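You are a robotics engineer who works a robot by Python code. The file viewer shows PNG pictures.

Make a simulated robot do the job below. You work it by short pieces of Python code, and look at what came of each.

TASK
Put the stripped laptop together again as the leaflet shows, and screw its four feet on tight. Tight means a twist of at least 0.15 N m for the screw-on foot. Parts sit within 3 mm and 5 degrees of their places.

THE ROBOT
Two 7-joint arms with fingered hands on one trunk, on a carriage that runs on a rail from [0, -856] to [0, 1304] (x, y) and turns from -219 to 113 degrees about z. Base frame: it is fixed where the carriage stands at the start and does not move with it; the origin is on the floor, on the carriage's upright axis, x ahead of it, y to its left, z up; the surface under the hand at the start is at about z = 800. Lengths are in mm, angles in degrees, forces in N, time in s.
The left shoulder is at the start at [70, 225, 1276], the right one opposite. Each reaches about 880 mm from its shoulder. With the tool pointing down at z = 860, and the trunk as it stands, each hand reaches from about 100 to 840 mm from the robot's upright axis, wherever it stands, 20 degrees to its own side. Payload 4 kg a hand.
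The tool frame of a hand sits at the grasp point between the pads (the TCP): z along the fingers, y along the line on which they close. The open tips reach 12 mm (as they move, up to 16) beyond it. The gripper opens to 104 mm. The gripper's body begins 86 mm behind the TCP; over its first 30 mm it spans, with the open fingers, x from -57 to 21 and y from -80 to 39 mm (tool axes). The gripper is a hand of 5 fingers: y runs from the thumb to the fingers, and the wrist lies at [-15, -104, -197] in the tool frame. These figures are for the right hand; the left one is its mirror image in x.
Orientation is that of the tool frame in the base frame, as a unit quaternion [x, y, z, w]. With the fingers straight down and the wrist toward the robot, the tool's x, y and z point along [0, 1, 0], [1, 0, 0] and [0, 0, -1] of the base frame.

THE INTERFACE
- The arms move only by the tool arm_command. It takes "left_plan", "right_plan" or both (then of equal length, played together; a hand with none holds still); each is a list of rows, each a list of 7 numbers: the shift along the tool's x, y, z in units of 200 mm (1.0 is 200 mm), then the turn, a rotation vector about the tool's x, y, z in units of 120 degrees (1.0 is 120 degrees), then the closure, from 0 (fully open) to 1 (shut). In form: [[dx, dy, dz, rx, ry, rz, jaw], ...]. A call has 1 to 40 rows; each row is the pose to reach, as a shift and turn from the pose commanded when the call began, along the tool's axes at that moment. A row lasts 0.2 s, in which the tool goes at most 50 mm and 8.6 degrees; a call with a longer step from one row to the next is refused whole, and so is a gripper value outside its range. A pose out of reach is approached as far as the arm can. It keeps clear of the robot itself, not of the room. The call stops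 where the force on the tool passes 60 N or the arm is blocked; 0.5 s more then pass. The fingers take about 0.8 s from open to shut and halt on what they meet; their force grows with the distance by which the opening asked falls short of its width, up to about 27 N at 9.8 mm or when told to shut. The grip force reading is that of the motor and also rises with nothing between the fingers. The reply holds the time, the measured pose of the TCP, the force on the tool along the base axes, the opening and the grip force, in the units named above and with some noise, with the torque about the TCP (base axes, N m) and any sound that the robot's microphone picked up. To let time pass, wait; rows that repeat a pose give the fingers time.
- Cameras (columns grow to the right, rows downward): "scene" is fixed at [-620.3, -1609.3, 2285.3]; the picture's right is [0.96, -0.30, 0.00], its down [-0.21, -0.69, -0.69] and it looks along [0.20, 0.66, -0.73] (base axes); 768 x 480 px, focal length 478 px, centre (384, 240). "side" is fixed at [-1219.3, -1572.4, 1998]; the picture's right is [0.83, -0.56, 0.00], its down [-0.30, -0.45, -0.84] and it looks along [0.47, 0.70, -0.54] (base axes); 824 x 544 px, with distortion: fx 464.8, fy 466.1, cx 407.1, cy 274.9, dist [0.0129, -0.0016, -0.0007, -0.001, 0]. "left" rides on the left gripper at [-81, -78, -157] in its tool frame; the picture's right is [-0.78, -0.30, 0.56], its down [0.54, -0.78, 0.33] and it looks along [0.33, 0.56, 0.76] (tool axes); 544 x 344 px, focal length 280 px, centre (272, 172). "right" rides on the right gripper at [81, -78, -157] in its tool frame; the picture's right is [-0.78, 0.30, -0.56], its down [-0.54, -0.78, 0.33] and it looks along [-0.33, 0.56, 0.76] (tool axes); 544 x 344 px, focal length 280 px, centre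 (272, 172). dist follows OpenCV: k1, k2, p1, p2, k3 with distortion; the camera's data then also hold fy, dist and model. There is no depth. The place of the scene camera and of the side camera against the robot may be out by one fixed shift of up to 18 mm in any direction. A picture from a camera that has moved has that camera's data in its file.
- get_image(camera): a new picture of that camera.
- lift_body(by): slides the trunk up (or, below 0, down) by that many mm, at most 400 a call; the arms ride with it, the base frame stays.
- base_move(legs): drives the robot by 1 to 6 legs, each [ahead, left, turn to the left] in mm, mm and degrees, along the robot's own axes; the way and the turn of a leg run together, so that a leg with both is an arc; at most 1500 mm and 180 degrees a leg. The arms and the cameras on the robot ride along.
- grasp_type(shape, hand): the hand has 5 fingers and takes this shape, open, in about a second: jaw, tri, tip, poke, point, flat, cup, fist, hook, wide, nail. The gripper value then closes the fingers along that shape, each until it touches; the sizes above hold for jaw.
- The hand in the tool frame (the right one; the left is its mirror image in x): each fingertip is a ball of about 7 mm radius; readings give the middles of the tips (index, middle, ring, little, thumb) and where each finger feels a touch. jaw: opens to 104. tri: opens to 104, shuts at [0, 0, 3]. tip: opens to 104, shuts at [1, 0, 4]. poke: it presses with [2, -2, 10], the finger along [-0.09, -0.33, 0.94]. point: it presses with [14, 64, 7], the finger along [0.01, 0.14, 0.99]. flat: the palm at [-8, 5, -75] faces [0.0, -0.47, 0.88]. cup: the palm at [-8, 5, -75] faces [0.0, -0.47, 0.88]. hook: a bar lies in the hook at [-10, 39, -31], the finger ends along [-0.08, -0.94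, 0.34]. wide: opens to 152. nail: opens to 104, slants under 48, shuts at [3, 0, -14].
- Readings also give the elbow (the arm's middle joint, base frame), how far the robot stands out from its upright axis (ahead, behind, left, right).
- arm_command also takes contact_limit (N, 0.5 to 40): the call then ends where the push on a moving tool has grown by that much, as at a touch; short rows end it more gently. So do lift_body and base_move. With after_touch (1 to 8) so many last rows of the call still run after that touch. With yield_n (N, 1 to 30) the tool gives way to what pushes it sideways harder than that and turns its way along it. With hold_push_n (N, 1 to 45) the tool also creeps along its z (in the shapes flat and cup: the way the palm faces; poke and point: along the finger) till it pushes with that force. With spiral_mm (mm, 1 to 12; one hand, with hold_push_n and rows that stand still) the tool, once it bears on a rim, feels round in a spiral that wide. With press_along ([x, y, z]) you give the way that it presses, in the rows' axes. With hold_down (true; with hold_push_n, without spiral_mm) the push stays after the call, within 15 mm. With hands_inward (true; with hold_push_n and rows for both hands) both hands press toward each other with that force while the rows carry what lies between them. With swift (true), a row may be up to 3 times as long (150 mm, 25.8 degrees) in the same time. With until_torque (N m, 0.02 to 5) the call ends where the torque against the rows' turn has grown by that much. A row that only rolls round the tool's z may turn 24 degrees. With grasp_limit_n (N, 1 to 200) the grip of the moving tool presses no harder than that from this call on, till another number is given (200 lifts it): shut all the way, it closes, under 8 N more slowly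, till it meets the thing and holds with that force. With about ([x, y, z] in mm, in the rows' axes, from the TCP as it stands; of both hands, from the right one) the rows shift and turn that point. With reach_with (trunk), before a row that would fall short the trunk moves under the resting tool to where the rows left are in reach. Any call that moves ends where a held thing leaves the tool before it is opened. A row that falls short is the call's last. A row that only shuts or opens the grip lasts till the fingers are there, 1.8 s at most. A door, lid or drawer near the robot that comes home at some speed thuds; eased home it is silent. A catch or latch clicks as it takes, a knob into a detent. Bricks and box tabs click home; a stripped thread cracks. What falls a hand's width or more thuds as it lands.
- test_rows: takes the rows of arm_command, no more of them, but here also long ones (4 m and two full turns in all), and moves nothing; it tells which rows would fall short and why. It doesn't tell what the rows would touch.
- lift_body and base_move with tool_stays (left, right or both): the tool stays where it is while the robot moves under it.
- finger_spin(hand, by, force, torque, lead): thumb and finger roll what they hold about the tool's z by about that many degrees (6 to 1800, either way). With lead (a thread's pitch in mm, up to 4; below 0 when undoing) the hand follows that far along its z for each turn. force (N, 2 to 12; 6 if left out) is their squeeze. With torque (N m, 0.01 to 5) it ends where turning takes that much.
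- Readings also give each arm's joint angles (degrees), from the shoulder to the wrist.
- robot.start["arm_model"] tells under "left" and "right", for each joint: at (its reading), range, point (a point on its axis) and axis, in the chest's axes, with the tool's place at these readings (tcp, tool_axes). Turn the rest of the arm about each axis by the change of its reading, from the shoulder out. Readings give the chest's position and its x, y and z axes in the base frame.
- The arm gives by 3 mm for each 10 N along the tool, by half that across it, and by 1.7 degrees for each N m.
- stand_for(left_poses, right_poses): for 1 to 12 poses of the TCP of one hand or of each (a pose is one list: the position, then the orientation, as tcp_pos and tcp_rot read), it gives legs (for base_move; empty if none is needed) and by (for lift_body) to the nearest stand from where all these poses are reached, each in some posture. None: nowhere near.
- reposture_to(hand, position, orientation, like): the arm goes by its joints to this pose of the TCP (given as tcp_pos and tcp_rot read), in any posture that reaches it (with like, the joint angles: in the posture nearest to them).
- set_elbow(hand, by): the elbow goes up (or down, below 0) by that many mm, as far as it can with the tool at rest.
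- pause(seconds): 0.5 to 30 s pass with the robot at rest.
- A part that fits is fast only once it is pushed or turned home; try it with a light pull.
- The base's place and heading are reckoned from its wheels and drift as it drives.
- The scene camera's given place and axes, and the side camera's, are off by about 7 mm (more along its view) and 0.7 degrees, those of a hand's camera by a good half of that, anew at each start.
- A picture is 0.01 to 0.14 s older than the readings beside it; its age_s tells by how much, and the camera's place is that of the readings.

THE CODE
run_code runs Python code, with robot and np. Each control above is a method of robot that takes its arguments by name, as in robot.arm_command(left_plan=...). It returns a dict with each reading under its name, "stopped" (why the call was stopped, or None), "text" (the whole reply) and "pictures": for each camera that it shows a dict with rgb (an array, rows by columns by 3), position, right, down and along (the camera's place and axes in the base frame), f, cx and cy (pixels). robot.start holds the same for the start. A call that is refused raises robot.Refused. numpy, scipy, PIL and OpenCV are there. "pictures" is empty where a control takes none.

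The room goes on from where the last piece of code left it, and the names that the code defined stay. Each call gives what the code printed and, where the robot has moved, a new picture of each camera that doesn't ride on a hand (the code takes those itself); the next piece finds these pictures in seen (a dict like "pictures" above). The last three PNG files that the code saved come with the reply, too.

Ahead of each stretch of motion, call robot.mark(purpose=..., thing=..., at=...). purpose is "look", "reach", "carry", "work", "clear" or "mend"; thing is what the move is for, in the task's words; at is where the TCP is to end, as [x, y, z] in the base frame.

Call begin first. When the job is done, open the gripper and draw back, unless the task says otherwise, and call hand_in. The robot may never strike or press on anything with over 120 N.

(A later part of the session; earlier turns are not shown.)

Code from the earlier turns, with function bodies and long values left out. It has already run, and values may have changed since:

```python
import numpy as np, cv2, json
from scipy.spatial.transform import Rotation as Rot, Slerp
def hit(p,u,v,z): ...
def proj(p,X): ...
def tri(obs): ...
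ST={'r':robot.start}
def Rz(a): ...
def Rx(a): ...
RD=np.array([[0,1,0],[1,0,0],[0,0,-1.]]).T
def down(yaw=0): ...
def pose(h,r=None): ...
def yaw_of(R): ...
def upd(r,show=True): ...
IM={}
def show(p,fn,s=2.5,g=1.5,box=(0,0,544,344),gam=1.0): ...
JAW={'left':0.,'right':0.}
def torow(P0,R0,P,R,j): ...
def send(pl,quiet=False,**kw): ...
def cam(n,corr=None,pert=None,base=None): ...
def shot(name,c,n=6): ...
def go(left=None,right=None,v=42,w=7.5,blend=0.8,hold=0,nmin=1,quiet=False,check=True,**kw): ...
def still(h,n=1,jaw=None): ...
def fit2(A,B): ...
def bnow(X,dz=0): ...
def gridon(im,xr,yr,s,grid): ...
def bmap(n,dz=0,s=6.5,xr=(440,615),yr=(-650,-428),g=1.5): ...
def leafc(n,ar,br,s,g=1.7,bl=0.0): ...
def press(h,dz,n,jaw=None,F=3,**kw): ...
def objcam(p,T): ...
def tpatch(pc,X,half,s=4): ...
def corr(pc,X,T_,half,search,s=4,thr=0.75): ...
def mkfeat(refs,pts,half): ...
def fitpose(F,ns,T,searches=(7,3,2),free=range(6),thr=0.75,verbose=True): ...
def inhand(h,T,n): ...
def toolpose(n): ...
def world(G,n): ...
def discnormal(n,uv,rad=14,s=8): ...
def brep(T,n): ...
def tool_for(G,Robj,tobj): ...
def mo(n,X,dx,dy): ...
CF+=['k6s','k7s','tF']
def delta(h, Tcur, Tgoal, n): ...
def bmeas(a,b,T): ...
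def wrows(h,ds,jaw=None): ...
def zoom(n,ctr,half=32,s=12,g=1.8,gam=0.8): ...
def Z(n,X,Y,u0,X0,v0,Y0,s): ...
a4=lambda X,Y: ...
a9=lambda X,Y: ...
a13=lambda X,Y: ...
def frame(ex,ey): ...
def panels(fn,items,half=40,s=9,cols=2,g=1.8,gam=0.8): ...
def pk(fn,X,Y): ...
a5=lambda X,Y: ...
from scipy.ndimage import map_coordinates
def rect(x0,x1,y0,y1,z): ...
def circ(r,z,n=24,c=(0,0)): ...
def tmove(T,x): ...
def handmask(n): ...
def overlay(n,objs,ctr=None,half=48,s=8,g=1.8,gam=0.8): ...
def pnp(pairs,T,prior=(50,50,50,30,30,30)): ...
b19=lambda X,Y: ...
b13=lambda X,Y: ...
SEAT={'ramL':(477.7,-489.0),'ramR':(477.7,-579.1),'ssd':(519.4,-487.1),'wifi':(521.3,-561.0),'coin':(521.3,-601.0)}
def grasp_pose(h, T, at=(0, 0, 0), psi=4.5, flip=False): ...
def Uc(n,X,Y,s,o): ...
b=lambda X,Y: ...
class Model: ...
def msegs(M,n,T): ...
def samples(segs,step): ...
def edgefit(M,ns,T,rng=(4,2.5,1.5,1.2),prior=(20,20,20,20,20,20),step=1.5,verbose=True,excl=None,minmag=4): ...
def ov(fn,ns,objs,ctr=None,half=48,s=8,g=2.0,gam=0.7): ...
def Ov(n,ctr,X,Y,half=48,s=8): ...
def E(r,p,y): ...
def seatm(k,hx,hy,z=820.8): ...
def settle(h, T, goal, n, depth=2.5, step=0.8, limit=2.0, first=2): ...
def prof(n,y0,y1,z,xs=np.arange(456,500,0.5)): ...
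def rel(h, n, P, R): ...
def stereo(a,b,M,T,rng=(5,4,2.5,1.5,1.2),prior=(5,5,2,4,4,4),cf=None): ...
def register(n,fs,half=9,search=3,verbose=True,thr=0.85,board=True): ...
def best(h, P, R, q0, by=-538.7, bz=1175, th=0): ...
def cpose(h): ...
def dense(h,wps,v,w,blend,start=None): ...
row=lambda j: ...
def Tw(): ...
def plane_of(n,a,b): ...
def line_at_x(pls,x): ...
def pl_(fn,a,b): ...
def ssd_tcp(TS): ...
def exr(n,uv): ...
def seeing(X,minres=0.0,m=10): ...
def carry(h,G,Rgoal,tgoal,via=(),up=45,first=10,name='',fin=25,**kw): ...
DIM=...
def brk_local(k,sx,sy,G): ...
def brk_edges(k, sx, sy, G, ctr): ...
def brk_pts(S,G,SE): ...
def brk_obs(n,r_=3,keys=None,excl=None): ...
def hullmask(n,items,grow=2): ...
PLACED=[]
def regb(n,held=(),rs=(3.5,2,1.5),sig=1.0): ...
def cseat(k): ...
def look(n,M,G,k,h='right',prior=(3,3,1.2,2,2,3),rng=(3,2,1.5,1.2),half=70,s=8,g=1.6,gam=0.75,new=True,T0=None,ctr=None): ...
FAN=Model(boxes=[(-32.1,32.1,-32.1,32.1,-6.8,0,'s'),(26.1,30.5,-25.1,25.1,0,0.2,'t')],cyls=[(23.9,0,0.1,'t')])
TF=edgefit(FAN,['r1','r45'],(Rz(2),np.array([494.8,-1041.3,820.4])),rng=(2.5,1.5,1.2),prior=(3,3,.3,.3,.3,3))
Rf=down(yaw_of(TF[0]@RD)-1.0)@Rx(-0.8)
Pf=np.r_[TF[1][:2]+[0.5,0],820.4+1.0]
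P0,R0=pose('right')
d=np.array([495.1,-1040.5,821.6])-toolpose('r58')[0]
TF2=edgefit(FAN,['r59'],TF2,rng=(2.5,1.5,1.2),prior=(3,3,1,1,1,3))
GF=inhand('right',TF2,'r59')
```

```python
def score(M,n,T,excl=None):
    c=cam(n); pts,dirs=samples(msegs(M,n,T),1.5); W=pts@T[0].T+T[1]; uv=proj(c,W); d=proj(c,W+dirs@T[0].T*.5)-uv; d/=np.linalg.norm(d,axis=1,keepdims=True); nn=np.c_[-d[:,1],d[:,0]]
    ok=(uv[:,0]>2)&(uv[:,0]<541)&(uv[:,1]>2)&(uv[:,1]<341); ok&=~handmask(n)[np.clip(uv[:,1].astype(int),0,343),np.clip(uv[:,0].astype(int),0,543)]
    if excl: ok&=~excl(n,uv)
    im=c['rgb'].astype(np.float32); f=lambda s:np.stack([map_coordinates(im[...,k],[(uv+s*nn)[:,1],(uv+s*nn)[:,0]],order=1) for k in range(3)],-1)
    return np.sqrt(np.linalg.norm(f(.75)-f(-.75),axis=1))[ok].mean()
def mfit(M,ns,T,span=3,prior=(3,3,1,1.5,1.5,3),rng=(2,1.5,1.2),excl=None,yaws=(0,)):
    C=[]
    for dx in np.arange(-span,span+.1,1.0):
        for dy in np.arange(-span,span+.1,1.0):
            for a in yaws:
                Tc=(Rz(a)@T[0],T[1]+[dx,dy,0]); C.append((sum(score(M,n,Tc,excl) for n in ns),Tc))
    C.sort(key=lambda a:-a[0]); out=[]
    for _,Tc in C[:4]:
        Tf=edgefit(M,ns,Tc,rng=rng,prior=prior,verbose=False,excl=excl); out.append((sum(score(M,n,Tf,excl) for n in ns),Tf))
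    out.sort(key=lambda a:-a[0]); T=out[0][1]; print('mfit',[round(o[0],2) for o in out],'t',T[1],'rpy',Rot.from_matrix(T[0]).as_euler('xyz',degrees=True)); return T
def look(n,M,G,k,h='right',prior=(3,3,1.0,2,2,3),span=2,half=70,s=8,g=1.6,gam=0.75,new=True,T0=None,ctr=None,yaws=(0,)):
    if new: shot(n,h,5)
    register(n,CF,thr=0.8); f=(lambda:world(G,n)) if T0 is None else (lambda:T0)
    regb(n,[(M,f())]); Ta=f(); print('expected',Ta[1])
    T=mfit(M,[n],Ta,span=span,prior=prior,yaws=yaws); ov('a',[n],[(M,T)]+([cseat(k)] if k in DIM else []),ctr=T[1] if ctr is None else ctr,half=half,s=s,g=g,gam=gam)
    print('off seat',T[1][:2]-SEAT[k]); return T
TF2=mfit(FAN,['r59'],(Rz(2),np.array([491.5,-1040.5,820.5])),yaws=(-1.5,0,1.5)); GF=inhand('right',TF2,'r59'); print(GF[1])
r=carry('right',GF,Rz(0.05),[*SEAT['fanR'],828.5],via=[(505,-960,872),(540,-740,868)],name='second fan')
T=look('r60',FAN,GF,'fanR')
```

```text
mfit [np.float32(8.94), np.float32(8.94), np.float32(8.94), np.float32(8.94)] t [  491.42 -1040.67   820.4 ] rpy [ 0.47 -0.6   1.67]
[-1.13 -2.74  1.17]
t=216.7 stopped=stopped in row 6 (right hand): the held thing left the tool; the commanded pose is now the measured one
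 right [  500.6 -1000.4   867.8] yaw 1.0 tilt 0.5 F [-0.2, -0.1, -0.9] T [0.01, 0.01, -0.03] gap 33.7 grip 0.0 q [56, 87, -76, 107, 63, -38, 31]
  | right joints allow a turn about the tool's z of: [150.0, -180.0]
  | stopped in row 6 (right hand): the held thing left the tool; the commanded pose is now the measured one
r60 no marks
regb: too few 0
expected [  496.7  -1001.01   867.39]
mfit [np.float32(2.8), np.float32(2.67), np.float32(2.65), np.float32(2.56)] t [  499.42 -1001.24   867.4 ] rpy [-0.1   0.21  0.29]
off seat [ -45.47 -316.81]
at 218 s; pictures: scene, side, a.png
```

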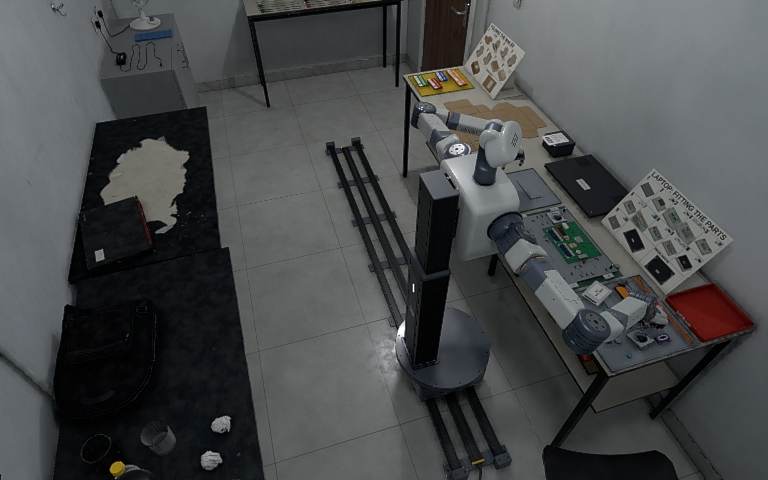

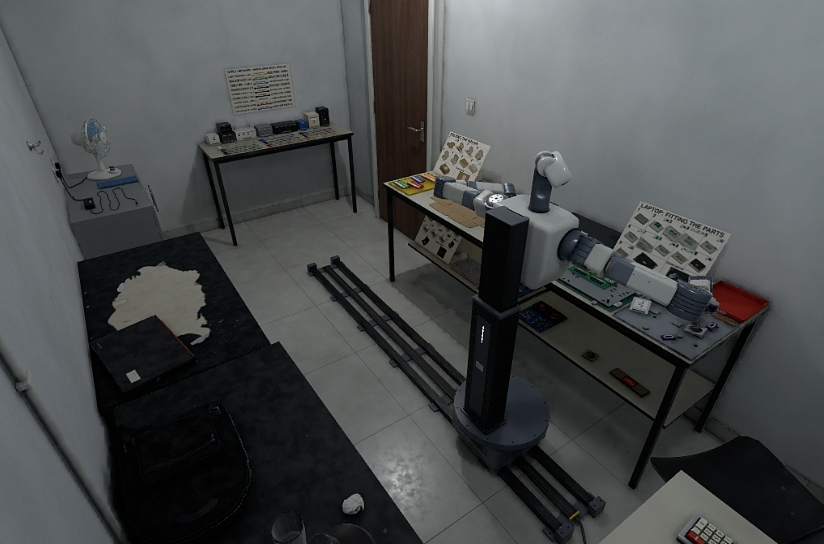

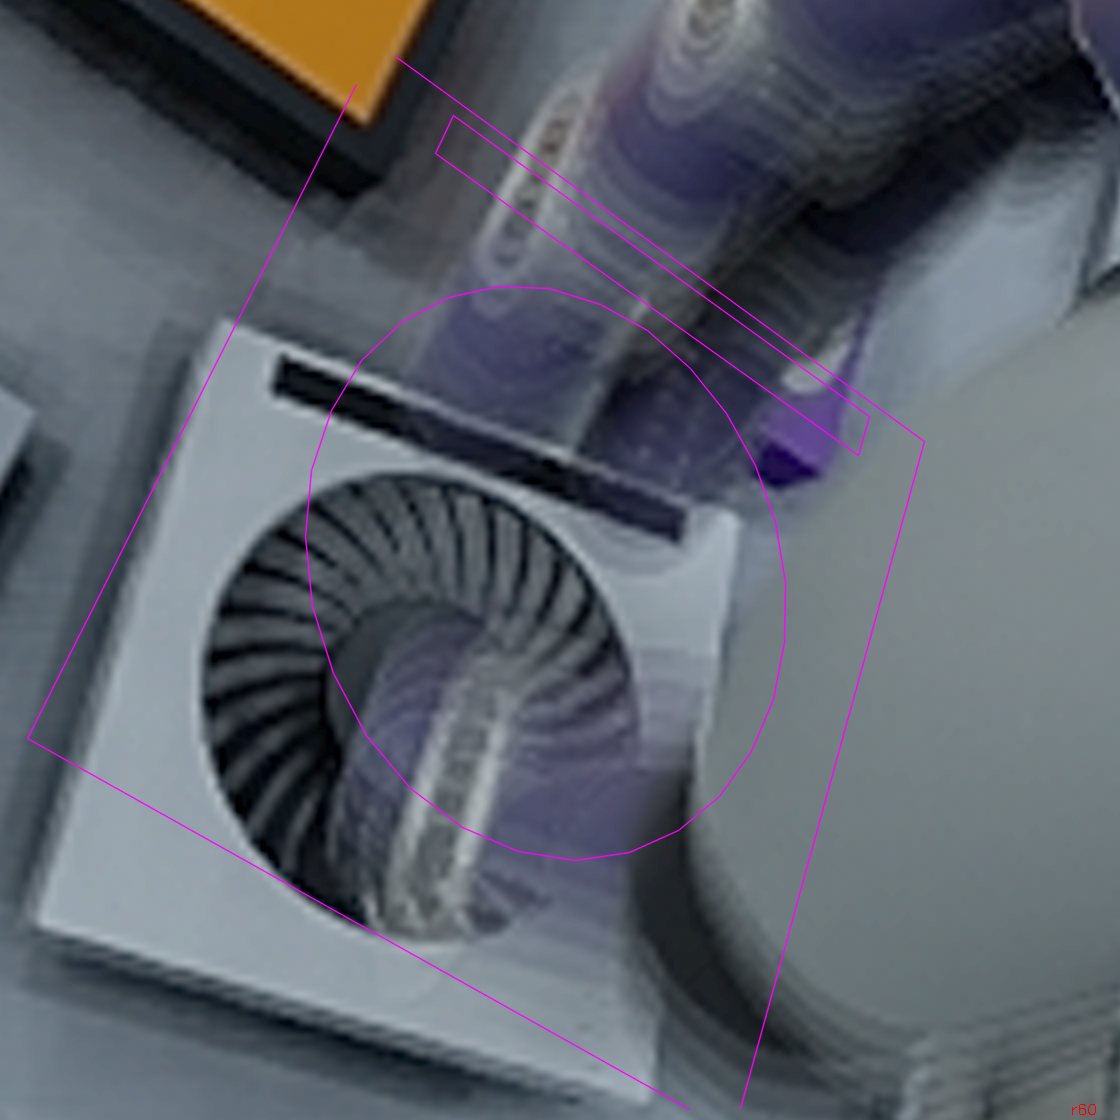

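```python
shot('r61','right',5); show(IM['r61'],'b.png',s=2.5,g=1.5)
panels('a',[('r61',[490,-1022,816])],half=70,s=8,g=1.6,cols=1)
```

```text
at 218 s; pictures: b.png, a.png
```

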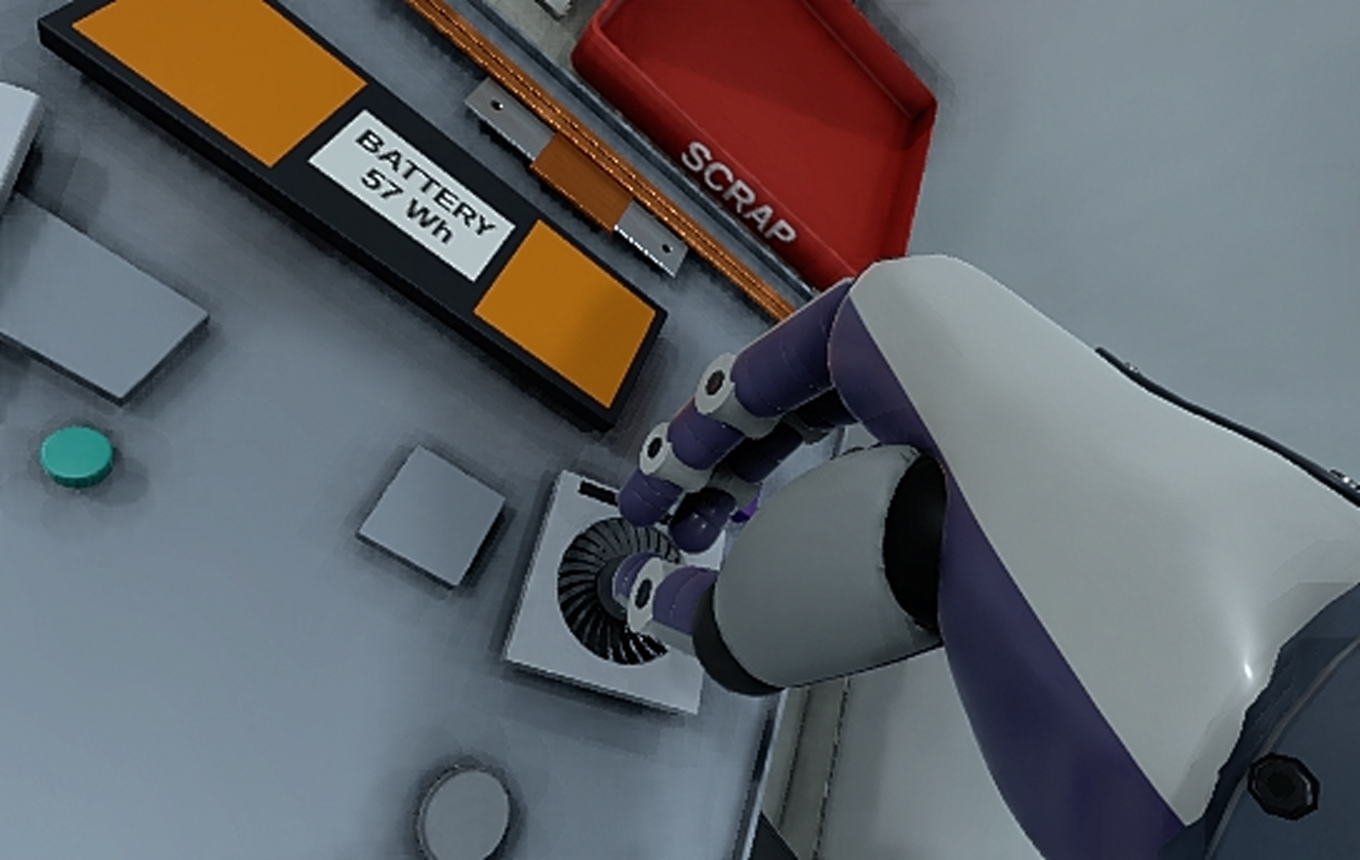

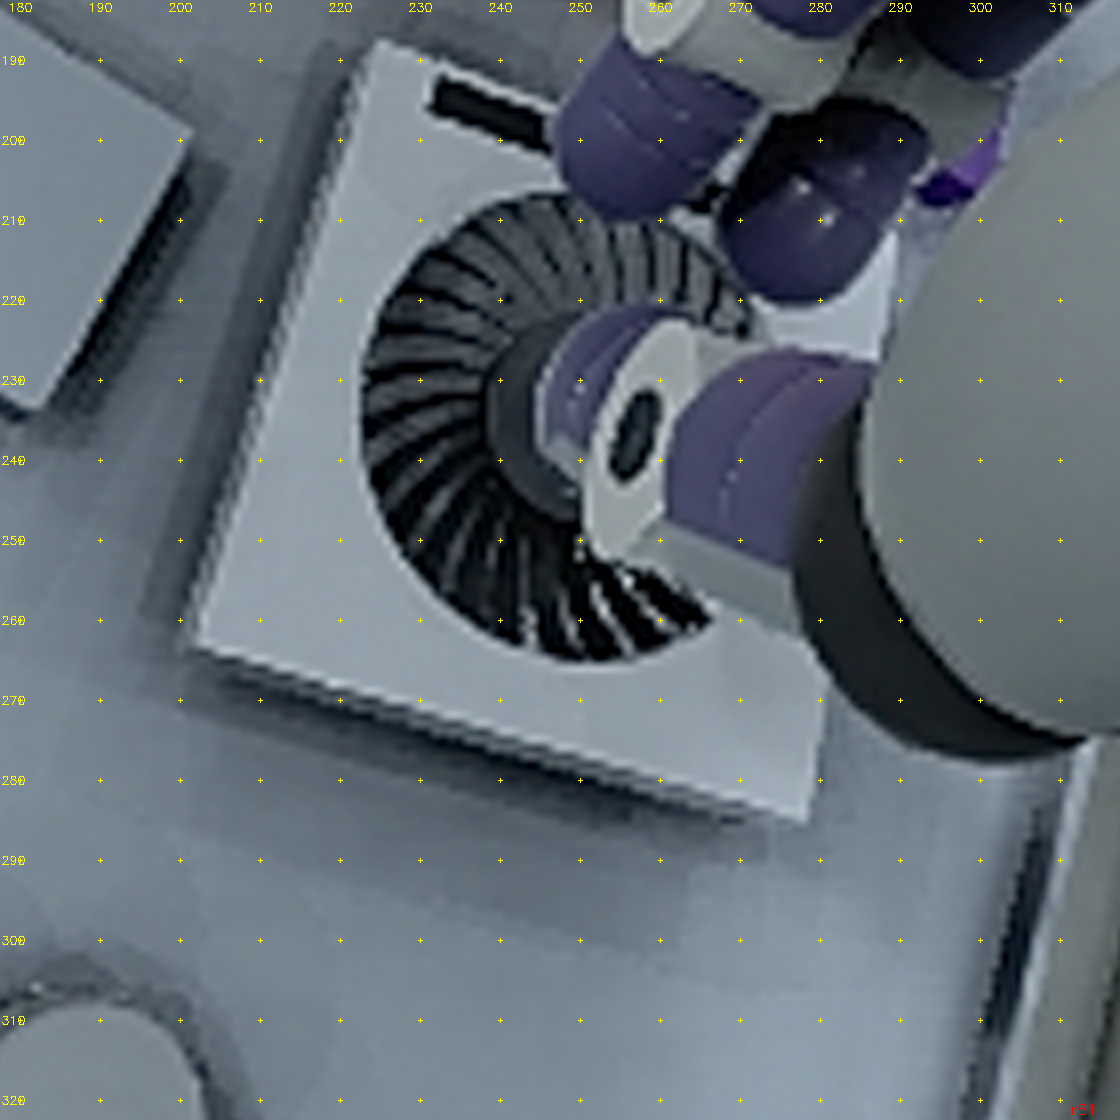

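```python
pr=[((32,32,0),pk('a',378,38)),((-32,32,0),pk('a',196,643)),((-32,-32,0),pk('a',808,822)),((30.5,25,0),pk('a',440,75)),((26.1,25,0),pk('a',428,112))]
TFn=pnp(pr,(Rz(12),np.array([490,-1025,820.4])),prior=(50,50,10,10,10,30))
TFn=mfit(FAN,['r61'],TFn,span=1,prior=(3,3,2,3,3,3))
ov('b',['r61'],[(FAN,TFn)],ctr=TFn[1],half=70,s=6,g=1.5)
```

```text
pnp rms 0.16 [  503.17 -1017.13   819.18] [-8.49  2.36  8.93]
mfit [np.float32(6.37), np.float32(6.37), np.float32(6.35), np.float32(5.62)] t [  502.86 -1016.79   819.37] rpy [-8.99  1.32  9.16]
at 218 s; pictures: b.png
```

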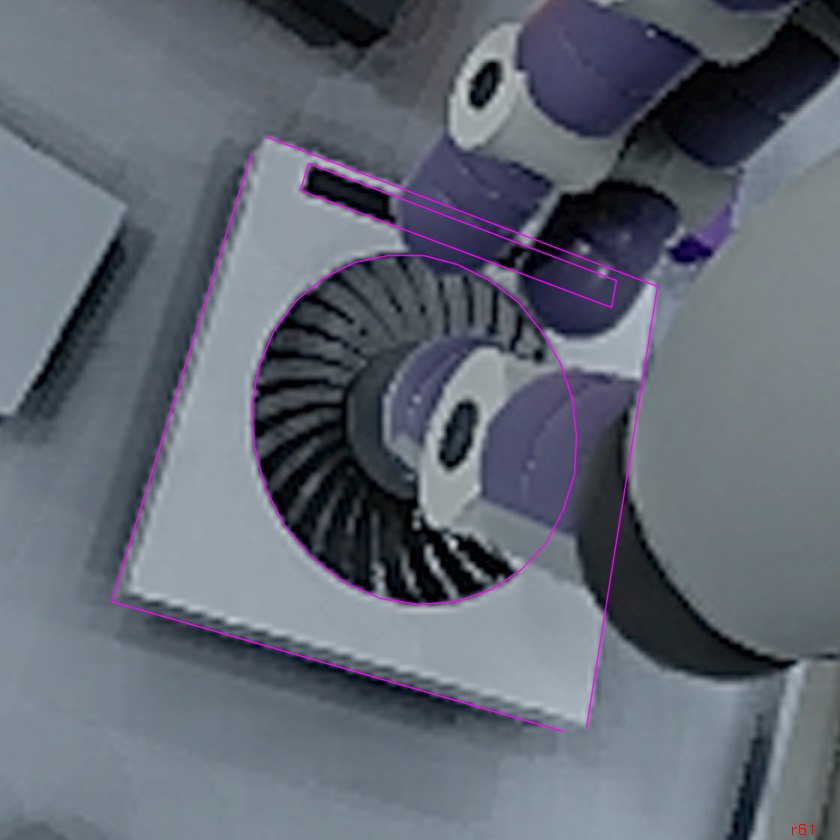

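```python
def tri_pose(T,top=-1.0,at=(0,0),tilt=-1.3,psi=-0.5):
    R=T[0]@Rz(psi)@RD@Rx(tilt); return T[1]+T[0]@np.array([at[0],at[1],0.])-R@np.array([0,-0.5,top]),R
Pf,Rf=tri_pose(TFn,at=(0,-2)); print(Pf,Rf[:,2])
robot.mark(purpose='mend',thing='second fan',at=Pf.tolist())
go(right=[(Pf-Rf[:,2]*36,Rf,0.27,20),(Pf-Rf[:,2]*17,Rf,0.27,16)],hold=1)
shot('r62','right',5); print(toolpose('r62')[0],ST['r']['right_fingertips'])
TF2=mfit(FAN,['r62'],TFn,span=2,prior=(3,3,1.5,2,2,3)); TF3=mfit(FAN,['r61','r62'],TF2,span=0,prior=(3,3,3,2,2,3))
ov('a',['r62'],[(FAN,TF2)],ctr=TF2[1],half=80,s=6,g=1.5)
panels('b',[('r58',[494,-953,812]),('r61',[494,-953,812]),('r62',[494,-953,812]),('r1',[494,-953,812])],half=45,s=8)
```

```text
[  503.7  -1018.82   818.69] [ 0.02 -0.15 -0.99]
t=219.5 stopped=None
 right [  502.9 -1015.3   834.8] yaw 9.0 tilt 9.0 F [0.4, -0.6, 0.1] T [0.03, 0.03, 0.01] gap 77.1 grip 0.1 q [53, 85, -77, 104, 55, -35, 25]
  | right joints allow a turn about the tool's z of: [150.0, -180.0]
[  502.42 -1015.67   837.24] [[9.5, 44.0, 4.6], [-7.3, 44.7, 4.7], [-24.5, -7.4, -56.0], [-36.4, -8.3, -61.6], [0.4, -46.4, 3.8]]
mfit [np.float32(9.17), np.float32(9.17), np.float32(9.17), np.float32(8.48)] t [  503.12 -1016.86   820.27] rpy [-9.39  1.25  9.11]
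mfit [np.float32(15.06)] t [  502.5  -1016.26   821.42] rpy [-9.54  2.21  8.94]
at 220 s; pictures: scene, side, a.png, b.png
```

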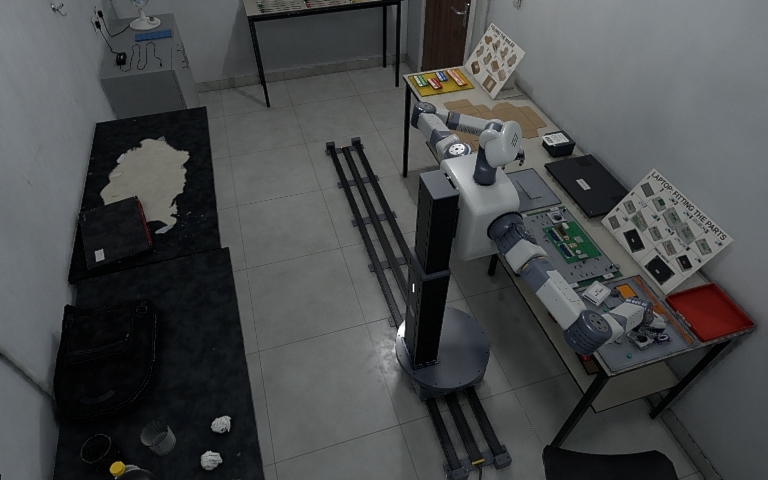

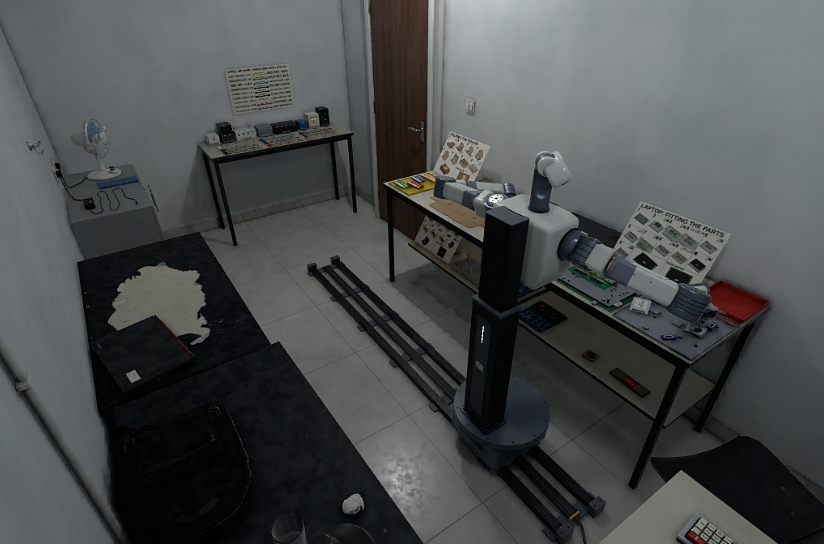

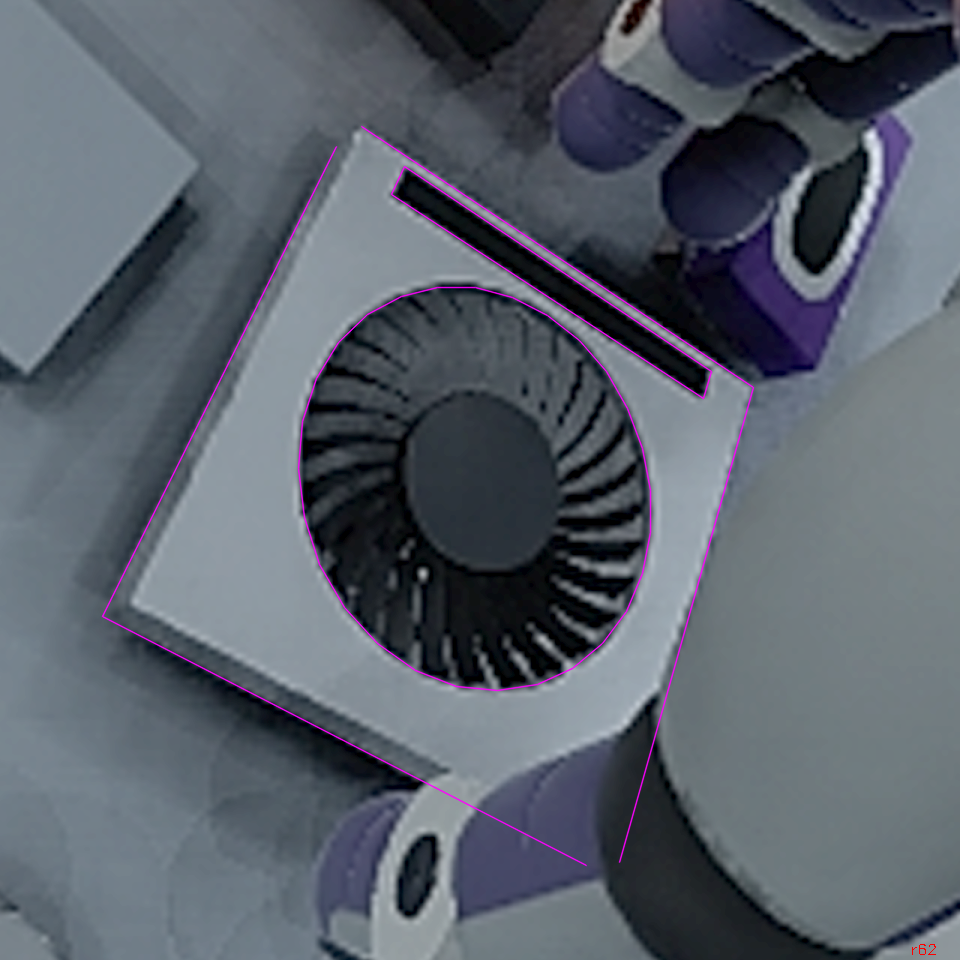

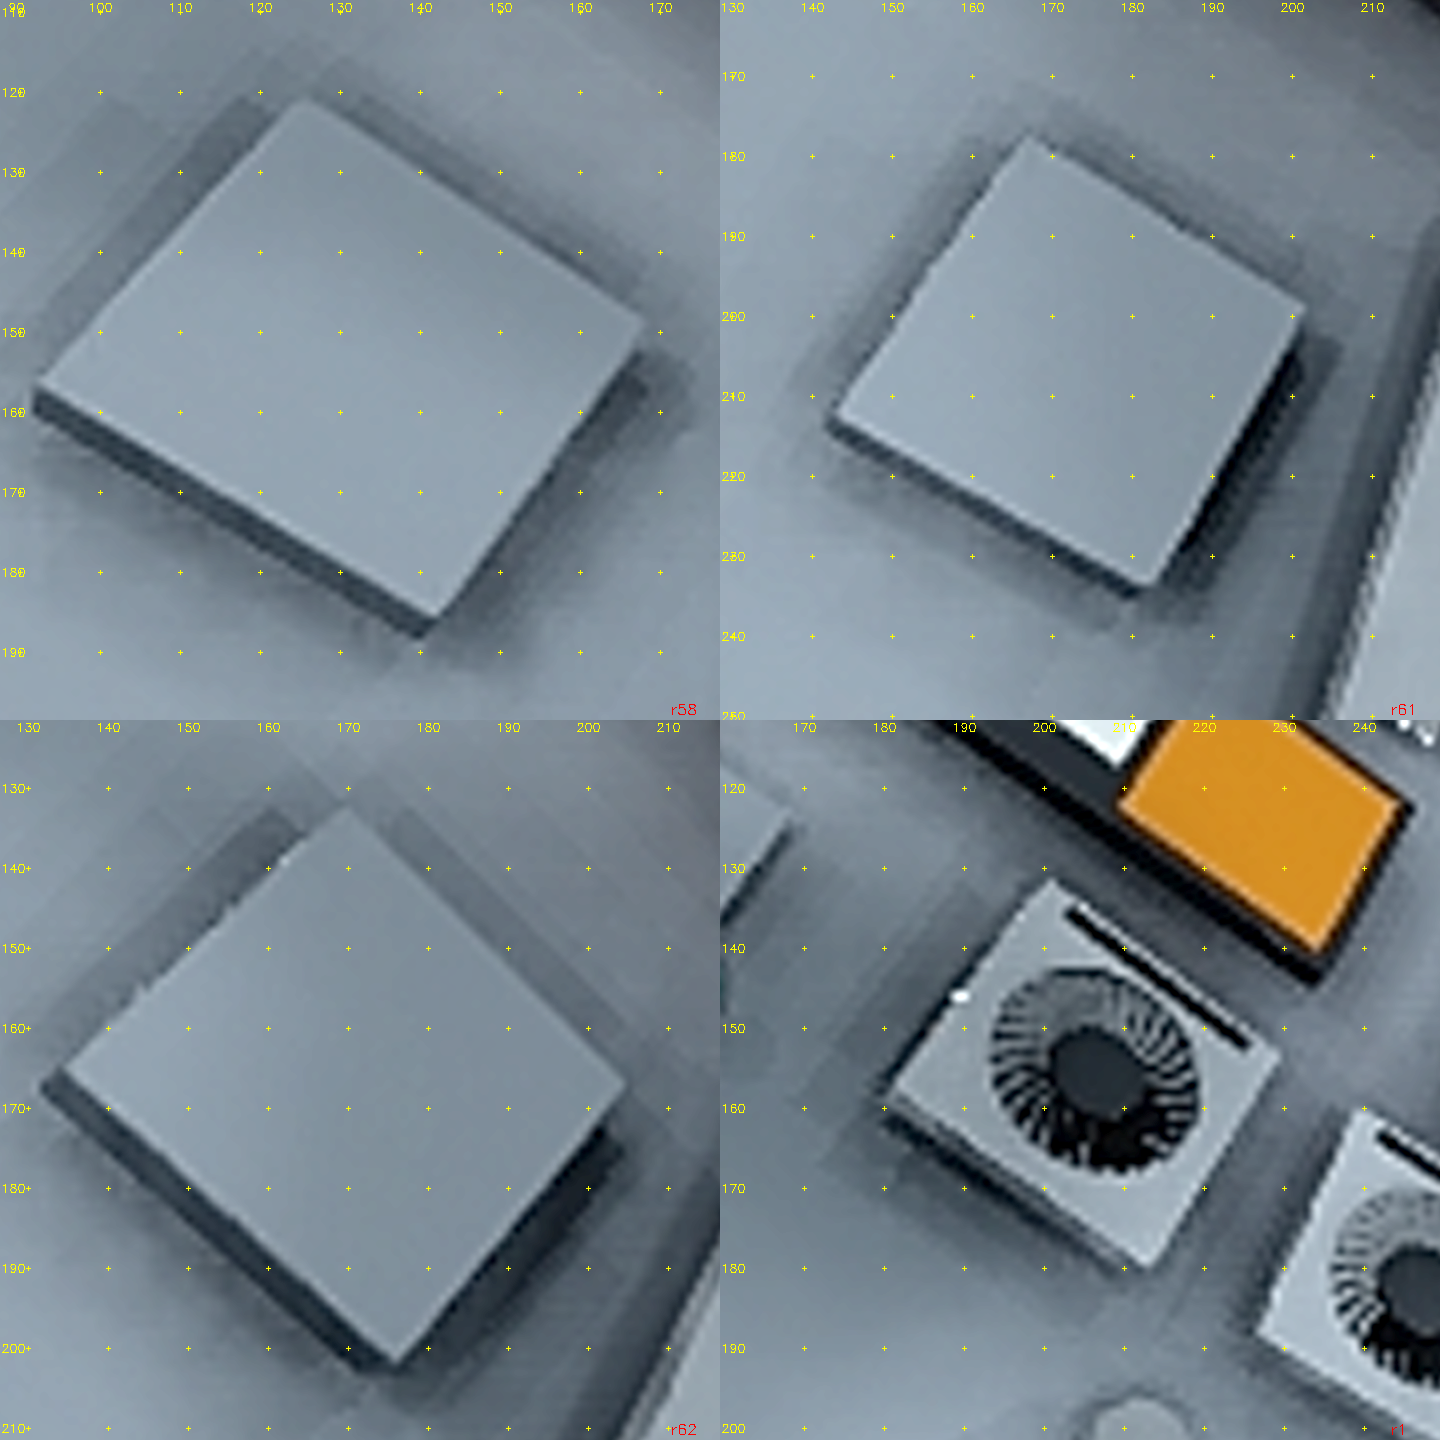

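```python
for k,v in {'top nl':[(35,383),(835,412),(62,1070)],'top nr':[(437,618),(1150,587),(394,1363)],'top fr':[(645,322),(1306,308),(627,1085)],'bot nl':[(31,410),(824,426),(40,1088)],'bot nr':[(419,640),(1131,601),(364,1373)]}.items():
    print(k,tri([pk('b',*p) for p in v]))
panels('a',[('r62',[570,-1040,815]),('r1',[570,-1040,815]),('r58',[570,-1040,815]),('r3',[580,-1035,815])],half=36,s=10,g=2)
Pf,Rf=tri_pose(TF2,at=(0,-1)); 
for t in ([9,45,4.3],[-8,45,4.3],[0,-46,3.5]): print(Pf+Rf@np.array(t))
```

```text
top nl (array([ 478.14, -937.  ,  813.74]), [[-0.2, 0.3], [0.2, 0.0], [0.0, -0.3]])
top nr (array([ 478.39, -968.44,  813.57]), [[-0.3, 0.3], [0.2, -0.1], [0.0, -0.3]])
top fr (array([ 508.2 , -967.86,  816.48]), [[-0.2, 0.1], [0.3, -0.0], [-0.1, -0.1]])
bot nl (array([ 478.07, -937.15,  808.81]), [[-0.2, 0.2], [0.2, -0.1], [0.0, -0.2]])
bot nr (array([ 477.7 , -968.27,  809.57]), [[-0.3, 0.1], [0.2, -0.3], [0.0, 0.2]])
[  547.02 -1002.93   813.82]
[  549.59 -1019.51   816.6 ]
[  458.44 -1025.55   815.9 ]
at 220 s; pictures: a.png
```

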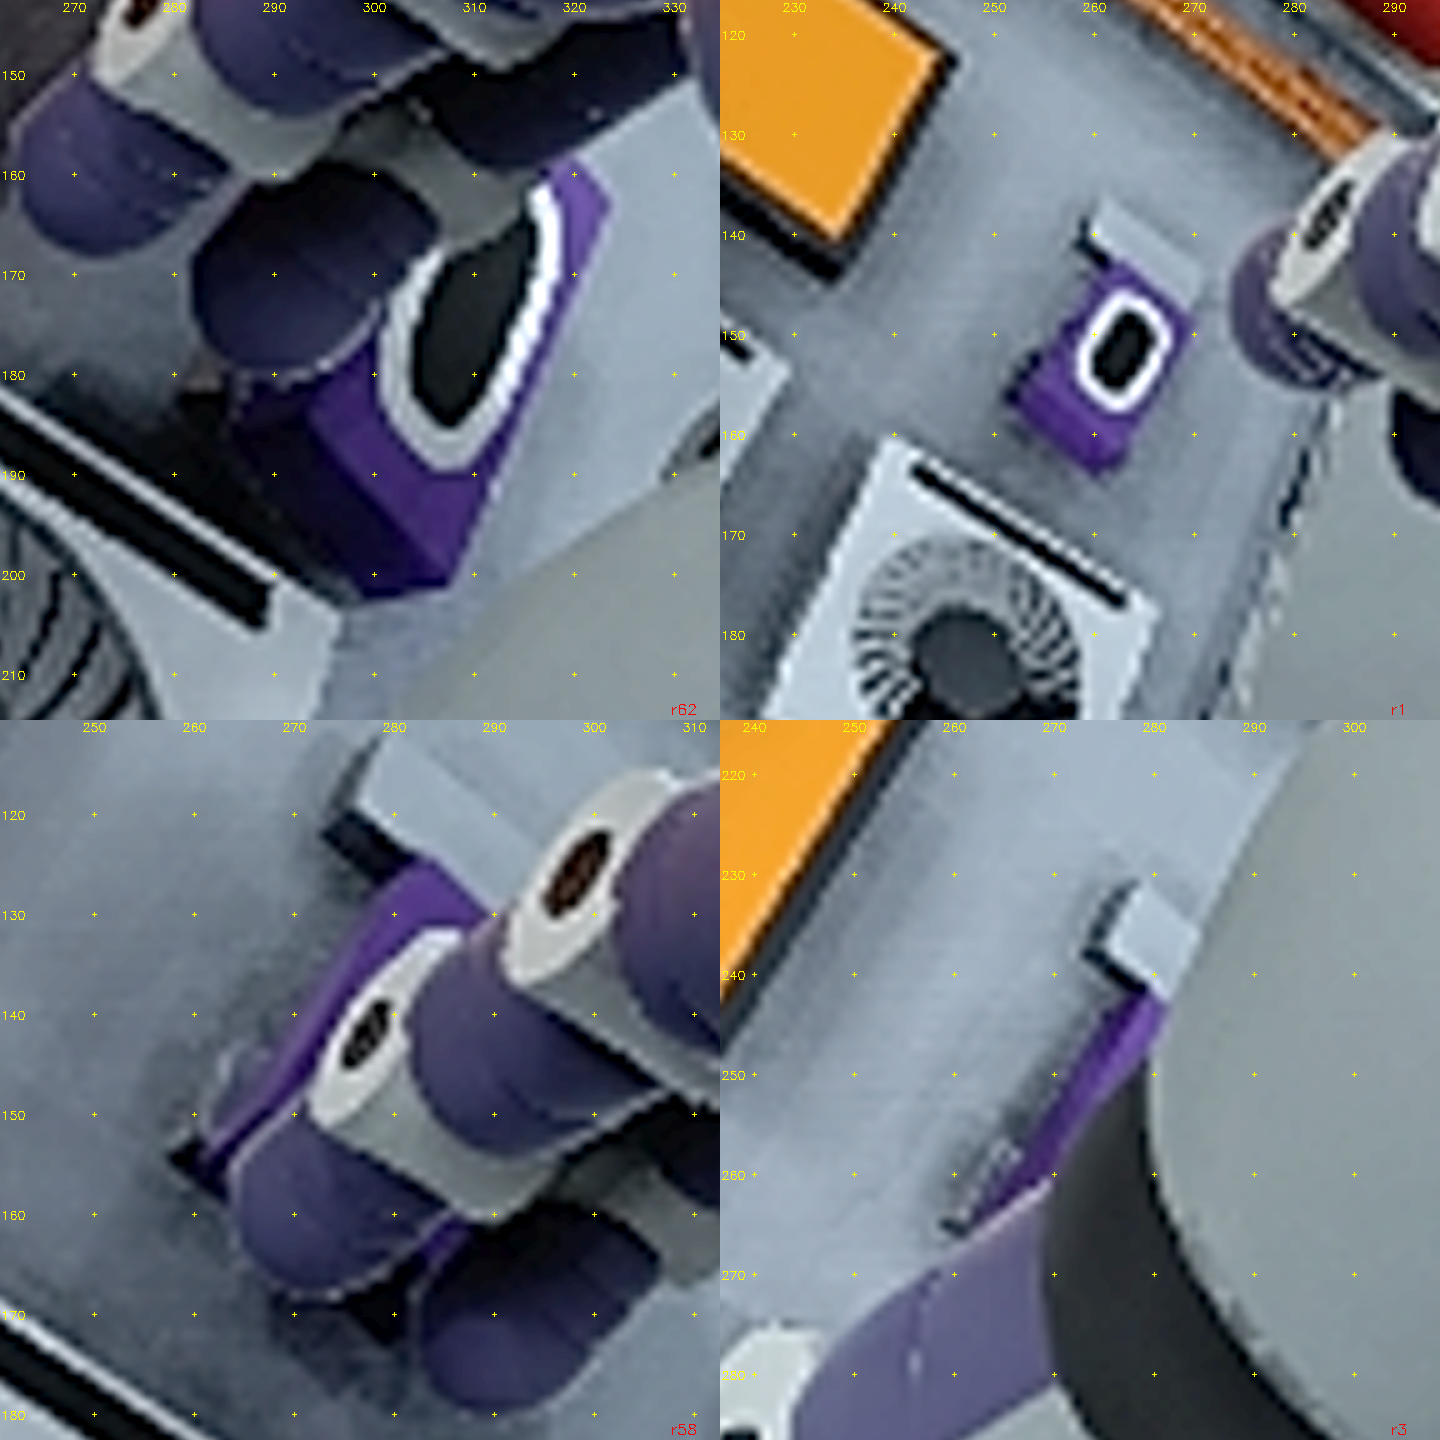

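```python
for k,v in {'top nl':[(308,400),(1030,368)],'top nr':[(448,585),(1128,455)],'bot nr':[(365,598),(1100,476)],'bot nl':[(228,430),(1008,400)],'top fr':[(612,203),(1193,322)],'oval':[(472,335),(1124,351)],'stand corner':[(1093,237),(355,808),(1100,940)]}.items():
    print(k,tri([pk('a',*p) for p in v]))
```

```text
top nl (array([  544.69, -1023.9 ,   834.34]), [[0.5, -1.3], [-0.1, 0.6]])
top nr (array([  551.07, -1052.26,   823.85]), [[-0.3, 0.6], [0.1, -0.3]])
bot nr (array([  550.79, -1052.15,   814.24]), [[-0.6, 1.2], [0.1, -0.6]])
bot nl (array([  544.79, -1025.72,   823.57]), [[-0.0, 0.0], [0.0, -0.0]])
top fr (array([  585.23, -1047.81,   831.9 ]), [[-0.3, 5.9], [-0.4, -2.6]])
oval (array([  569.38, -1041.47,   826.84]), [[-0.3, 1.2], [0.0, -0.5]])
stand corner (array([  600.51, -1030.23,   810.4 ]), [[-0.5, -0.3], [0.1, 0.6], [0.7, 0.2]])
at 220 s; pictures: none, as the robot has not moved
```

```python
sp=[hit(*pk('a',308,400),823.5),hit(*pk('a',448,585),823.5),hit(*pk('a',228,430),814)]; print(sp)
Rf=down(9.0-0.5)@Rx(-0.8); c=TF2[1]+TF2[0]@np.array([-1.3,-3.5,0.]); Pf=np.r_[c[:2]+[0.4,0],808.6+12.0]
for t in ([9,43,4.3],[-8,43,4.3],[0,-43.5,3.5]):
    X=Pf+Rf@np.array(t); print(X,'to speaker corner',np.linalg.norm((X-sp[0])[:2]).round(1),'to battery corner',np.linalg.norm(X[:2]-[549.5,-988.3]).round(1),'in fan frame',TF2[0].T@(X-TF2[1]))
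```

```text
[array([  553.74, -1031.28,   823.5 ]), array([  552.07, -1052.55,   823.5 ]), array([  553.36, -1031.72,   814.  ])]
[  544.05 -1005.21   816.9 ] to speaker corner 27.8 to battery corner 17.8 in fan frame [42.32  5.36 -1.59]
[  546.56 -1022.03   816.9 ] to speaker corner 11.7 to battery corner 33.9 in fan frame [ 42.14 -11.41  -4.37]
[  459.83 -1026.9    816.49] to speaker corner 94.0 to battery corner 97.6 in fan frame [-44.24  -2.24  -5.17]
at 220 s; pictures: none, as the robot has not moved
```

```python
P0,R0=pose('right'); Rf=Rz(9.0)@Rx(-3)@RD@Rx(-0.5)
c=TF2[1]+TF2[0]@np.array([-0.5,-2.5,-3]); Pf=np.r_[c[:2],808.6+11.8]-np.r_[(Rf@np.array([0,-0.5,3.5]))[:2],0]
Pq,Rq_=rel('right','r62',Pf+[0,0,21],Rf)
send({'right_plan':[torow(P0,R0,Pq,Rq_,0.1)]},quiet=True)
r=upd(robot.grasp_type(shape='tip',hand='right'),False); JAW['right']=0.0; print(r['right_fingertips'],r['right_tcp_pos'])
send(wrows('right',[(0,0,-z) for z in (1,5,11,16,18.5,20,21.2,22.4,23.6)],jaw=[0.2]+[0.28]*8),contact_limit=2)
shot('r63','right',5); print(toolpose('r63')[0],ST['r']['right_fingertips'])
TF2=mfit(FAN,['r63'],TF2,span=2,prior=(3,3,1.5,2,2,3)); print(inhand('right',TF2,'r63')[1])
ov('a',['r63'],[(FAN,TF2)],ctr=TF2[1],half=80,s=6,g=1.5)
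```

```text
[[0.6, 55.1, 2.9], [-8.5, -3.0, -45.9], [-24.5, -7.4, -56.0], [-36.4, -8.3, -61.6], [0.2, -59.8, 2.2]] [504.8, -1019.6, 838.9]
t=223.3 stopped=None
 right [  504.6 -1019.2   815.8] yaw 9.1 tilt 3.1 F [0.3, -0.1, 1.5] T [0.01, 0.03, 0.0] gap 78.4 grip 0.0 q [52, 84, -78, 98, 69, -29, 15]
  | right_touch: [-, -, -, -, [3.8, -51.5, 11.2]]
  | right joints allow a turn about the tool's z of: [0.0, 0.0]
[  504.01 -1020.47   817.72] [[0.1, 43.6, 5.4], [-8.6, -4.4, -46.4], [-25.6, -6.6, -54.7], [-36.4, -8.3, -61.6], [0.1, -45.0, 3.1]]
mfit [np.float32(8.29), np.float32(8.29), np.float32(7.64), np.float32(6.81)] t [  503.46 -1017.83   819.64] rpy [-9.29  0.99  9.33]
[ 2.59 -0.12 -2.05]
at 223 s; pictures: scene, side, a.png
```

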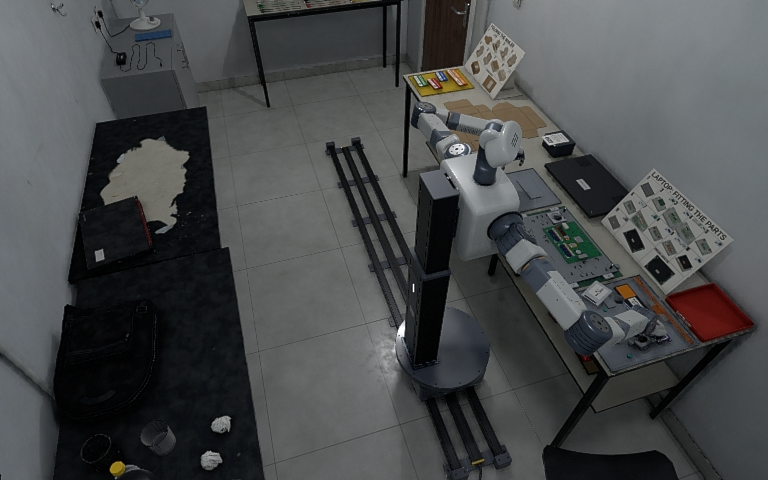

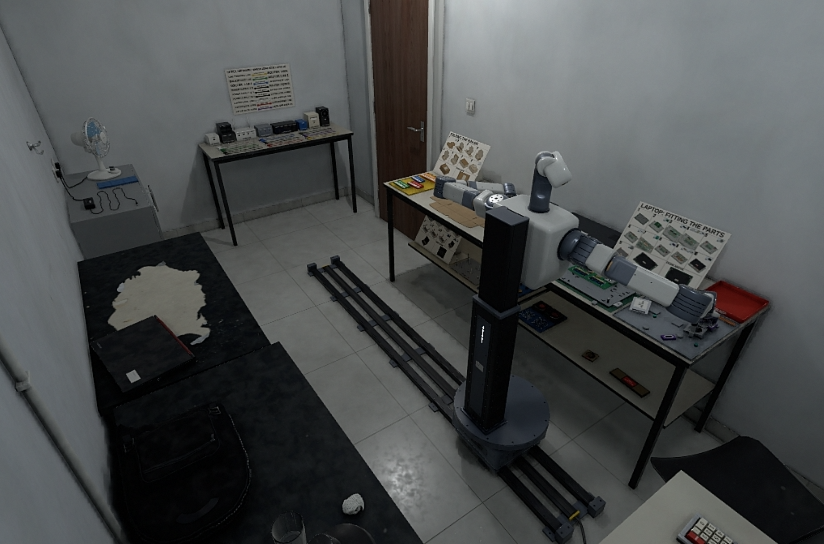

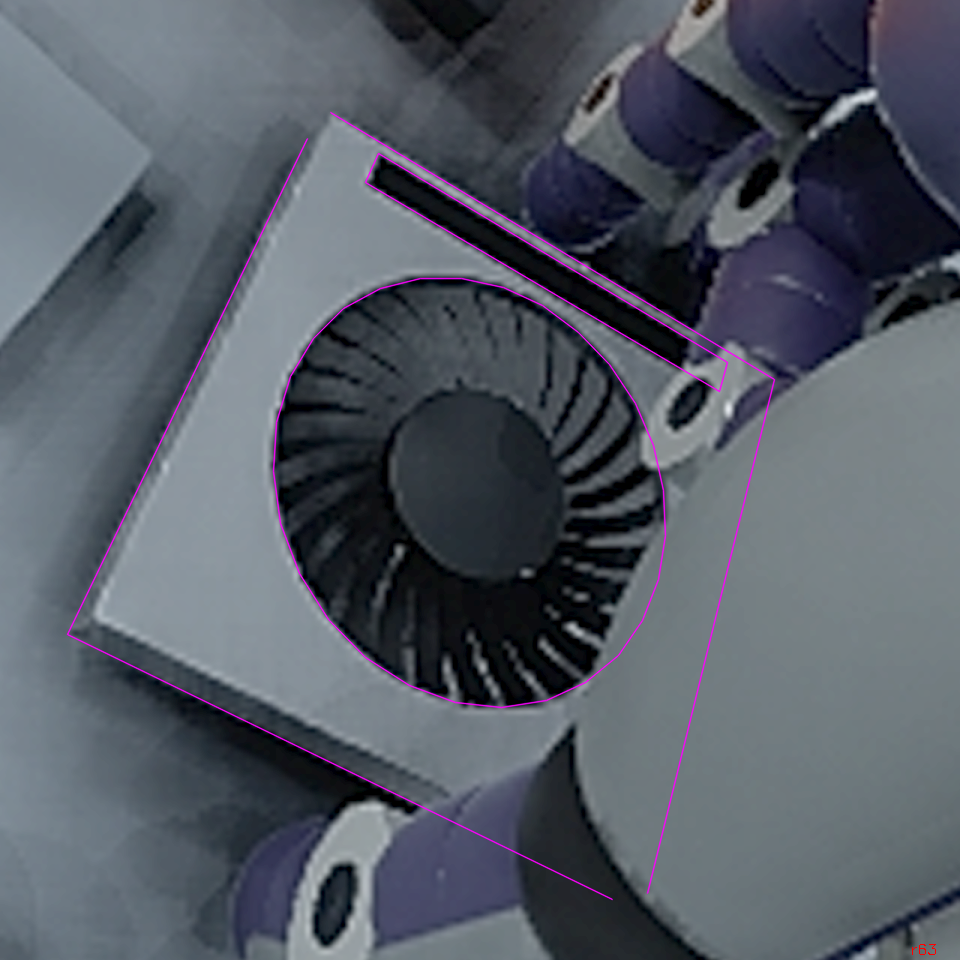

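```python
send(wrows('right',[(0,0,0.8)]*3,jaw=1.0),grasp_limit_n=8)
shot('r64','right',4); Ta=mfit(FAN,['r64'],TF2,span=2,prior=(3,3,1.5,2,2,3)); G1=inhand('right',Ta,'r64'); print(G1[1],Rot.from_matrix(G1[0]).as_euler('xyz',degrees=True))
send(wrows('right',[(0,0,3),(0,0,7),(0,0,10),(0,0,10),(0,0,10),(0,0,10)]))
shot('r65','right',4); Ta=mfit(FAN,['r65'],world(G1,'r65'),span=2,prior=(3,3,1.5,4,3,3)); GF=inhand('right',Ta,'r65'); print(GF[1],Rot.from_matrix(GF[0]).as_euler('xyz',degrees=True))
ov('a',['r64','r65'],[(FAN,Ta)],ctr=Ta[1],half=70,s=5,g=1.5)
```

```text
t=224.7 stopped=None
 right [  504.3 -1019.9   817.2] yaw 9.0 tilt 3.1 F [-0.1, -0.1, 0.3] T [0.03, 0.0, -0.01] gap 65.8 grip 7.8 q [52, 84, -78, 98, 69, -29, 15]
  | left_mean force: [0.26, 0.13, -0.36]
  | right_mean force: [0.08, 0.19, -0.2]
  | right_touch: [[0.0, 32.5, 4.3], -, -, -, [-0.2, -30.7, 4.4]]
  | right joints allow a turn about the tool's z of: [0.0, 0.0]
mfit [np.float32(7.92), np.float32(7.92), np.float32(7.31), np.float32(7.29)] t [  503.5  -1016.58   818.37] rpy [-9.38  0.95  9.38]
[ 2.7   0.75 -1.09] [173.68  -1.26  89.65]
t=226.1 stopped=None
 right [  504.4 -1020.1   826. ] yaw 9.0 tilt 3.1 F [-0.4, -0.1, -0.7] T [0.02, -0.02, 0.03] gap 58.6 grip 7.8 q [52, 85, -77, 99, 70, -30, 15]
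  | left_mean force: [-0.01, 0.17, -0.4]
  | right_mean force: [-0.2, -0.15, -0.11]
  | right_touch: [[1.0, 32.4, 4.1], -, -, -, [0.5, -31.8, 3.0]]
  | right joints allow a turn about the tool's z of: [160.0, 0.0]
mfit [np.float32(8.7), np.float32(8.7), np.float32(8.7), np.float32(8.7)] t [  504.61 -1017.09   829.09] rpy [-9.34  0.25  9.72]
[ 2.64  0.7  -1.52] [173.69  -0.47  89.31]
at 226 s; pictures: scene, side, a.png
```

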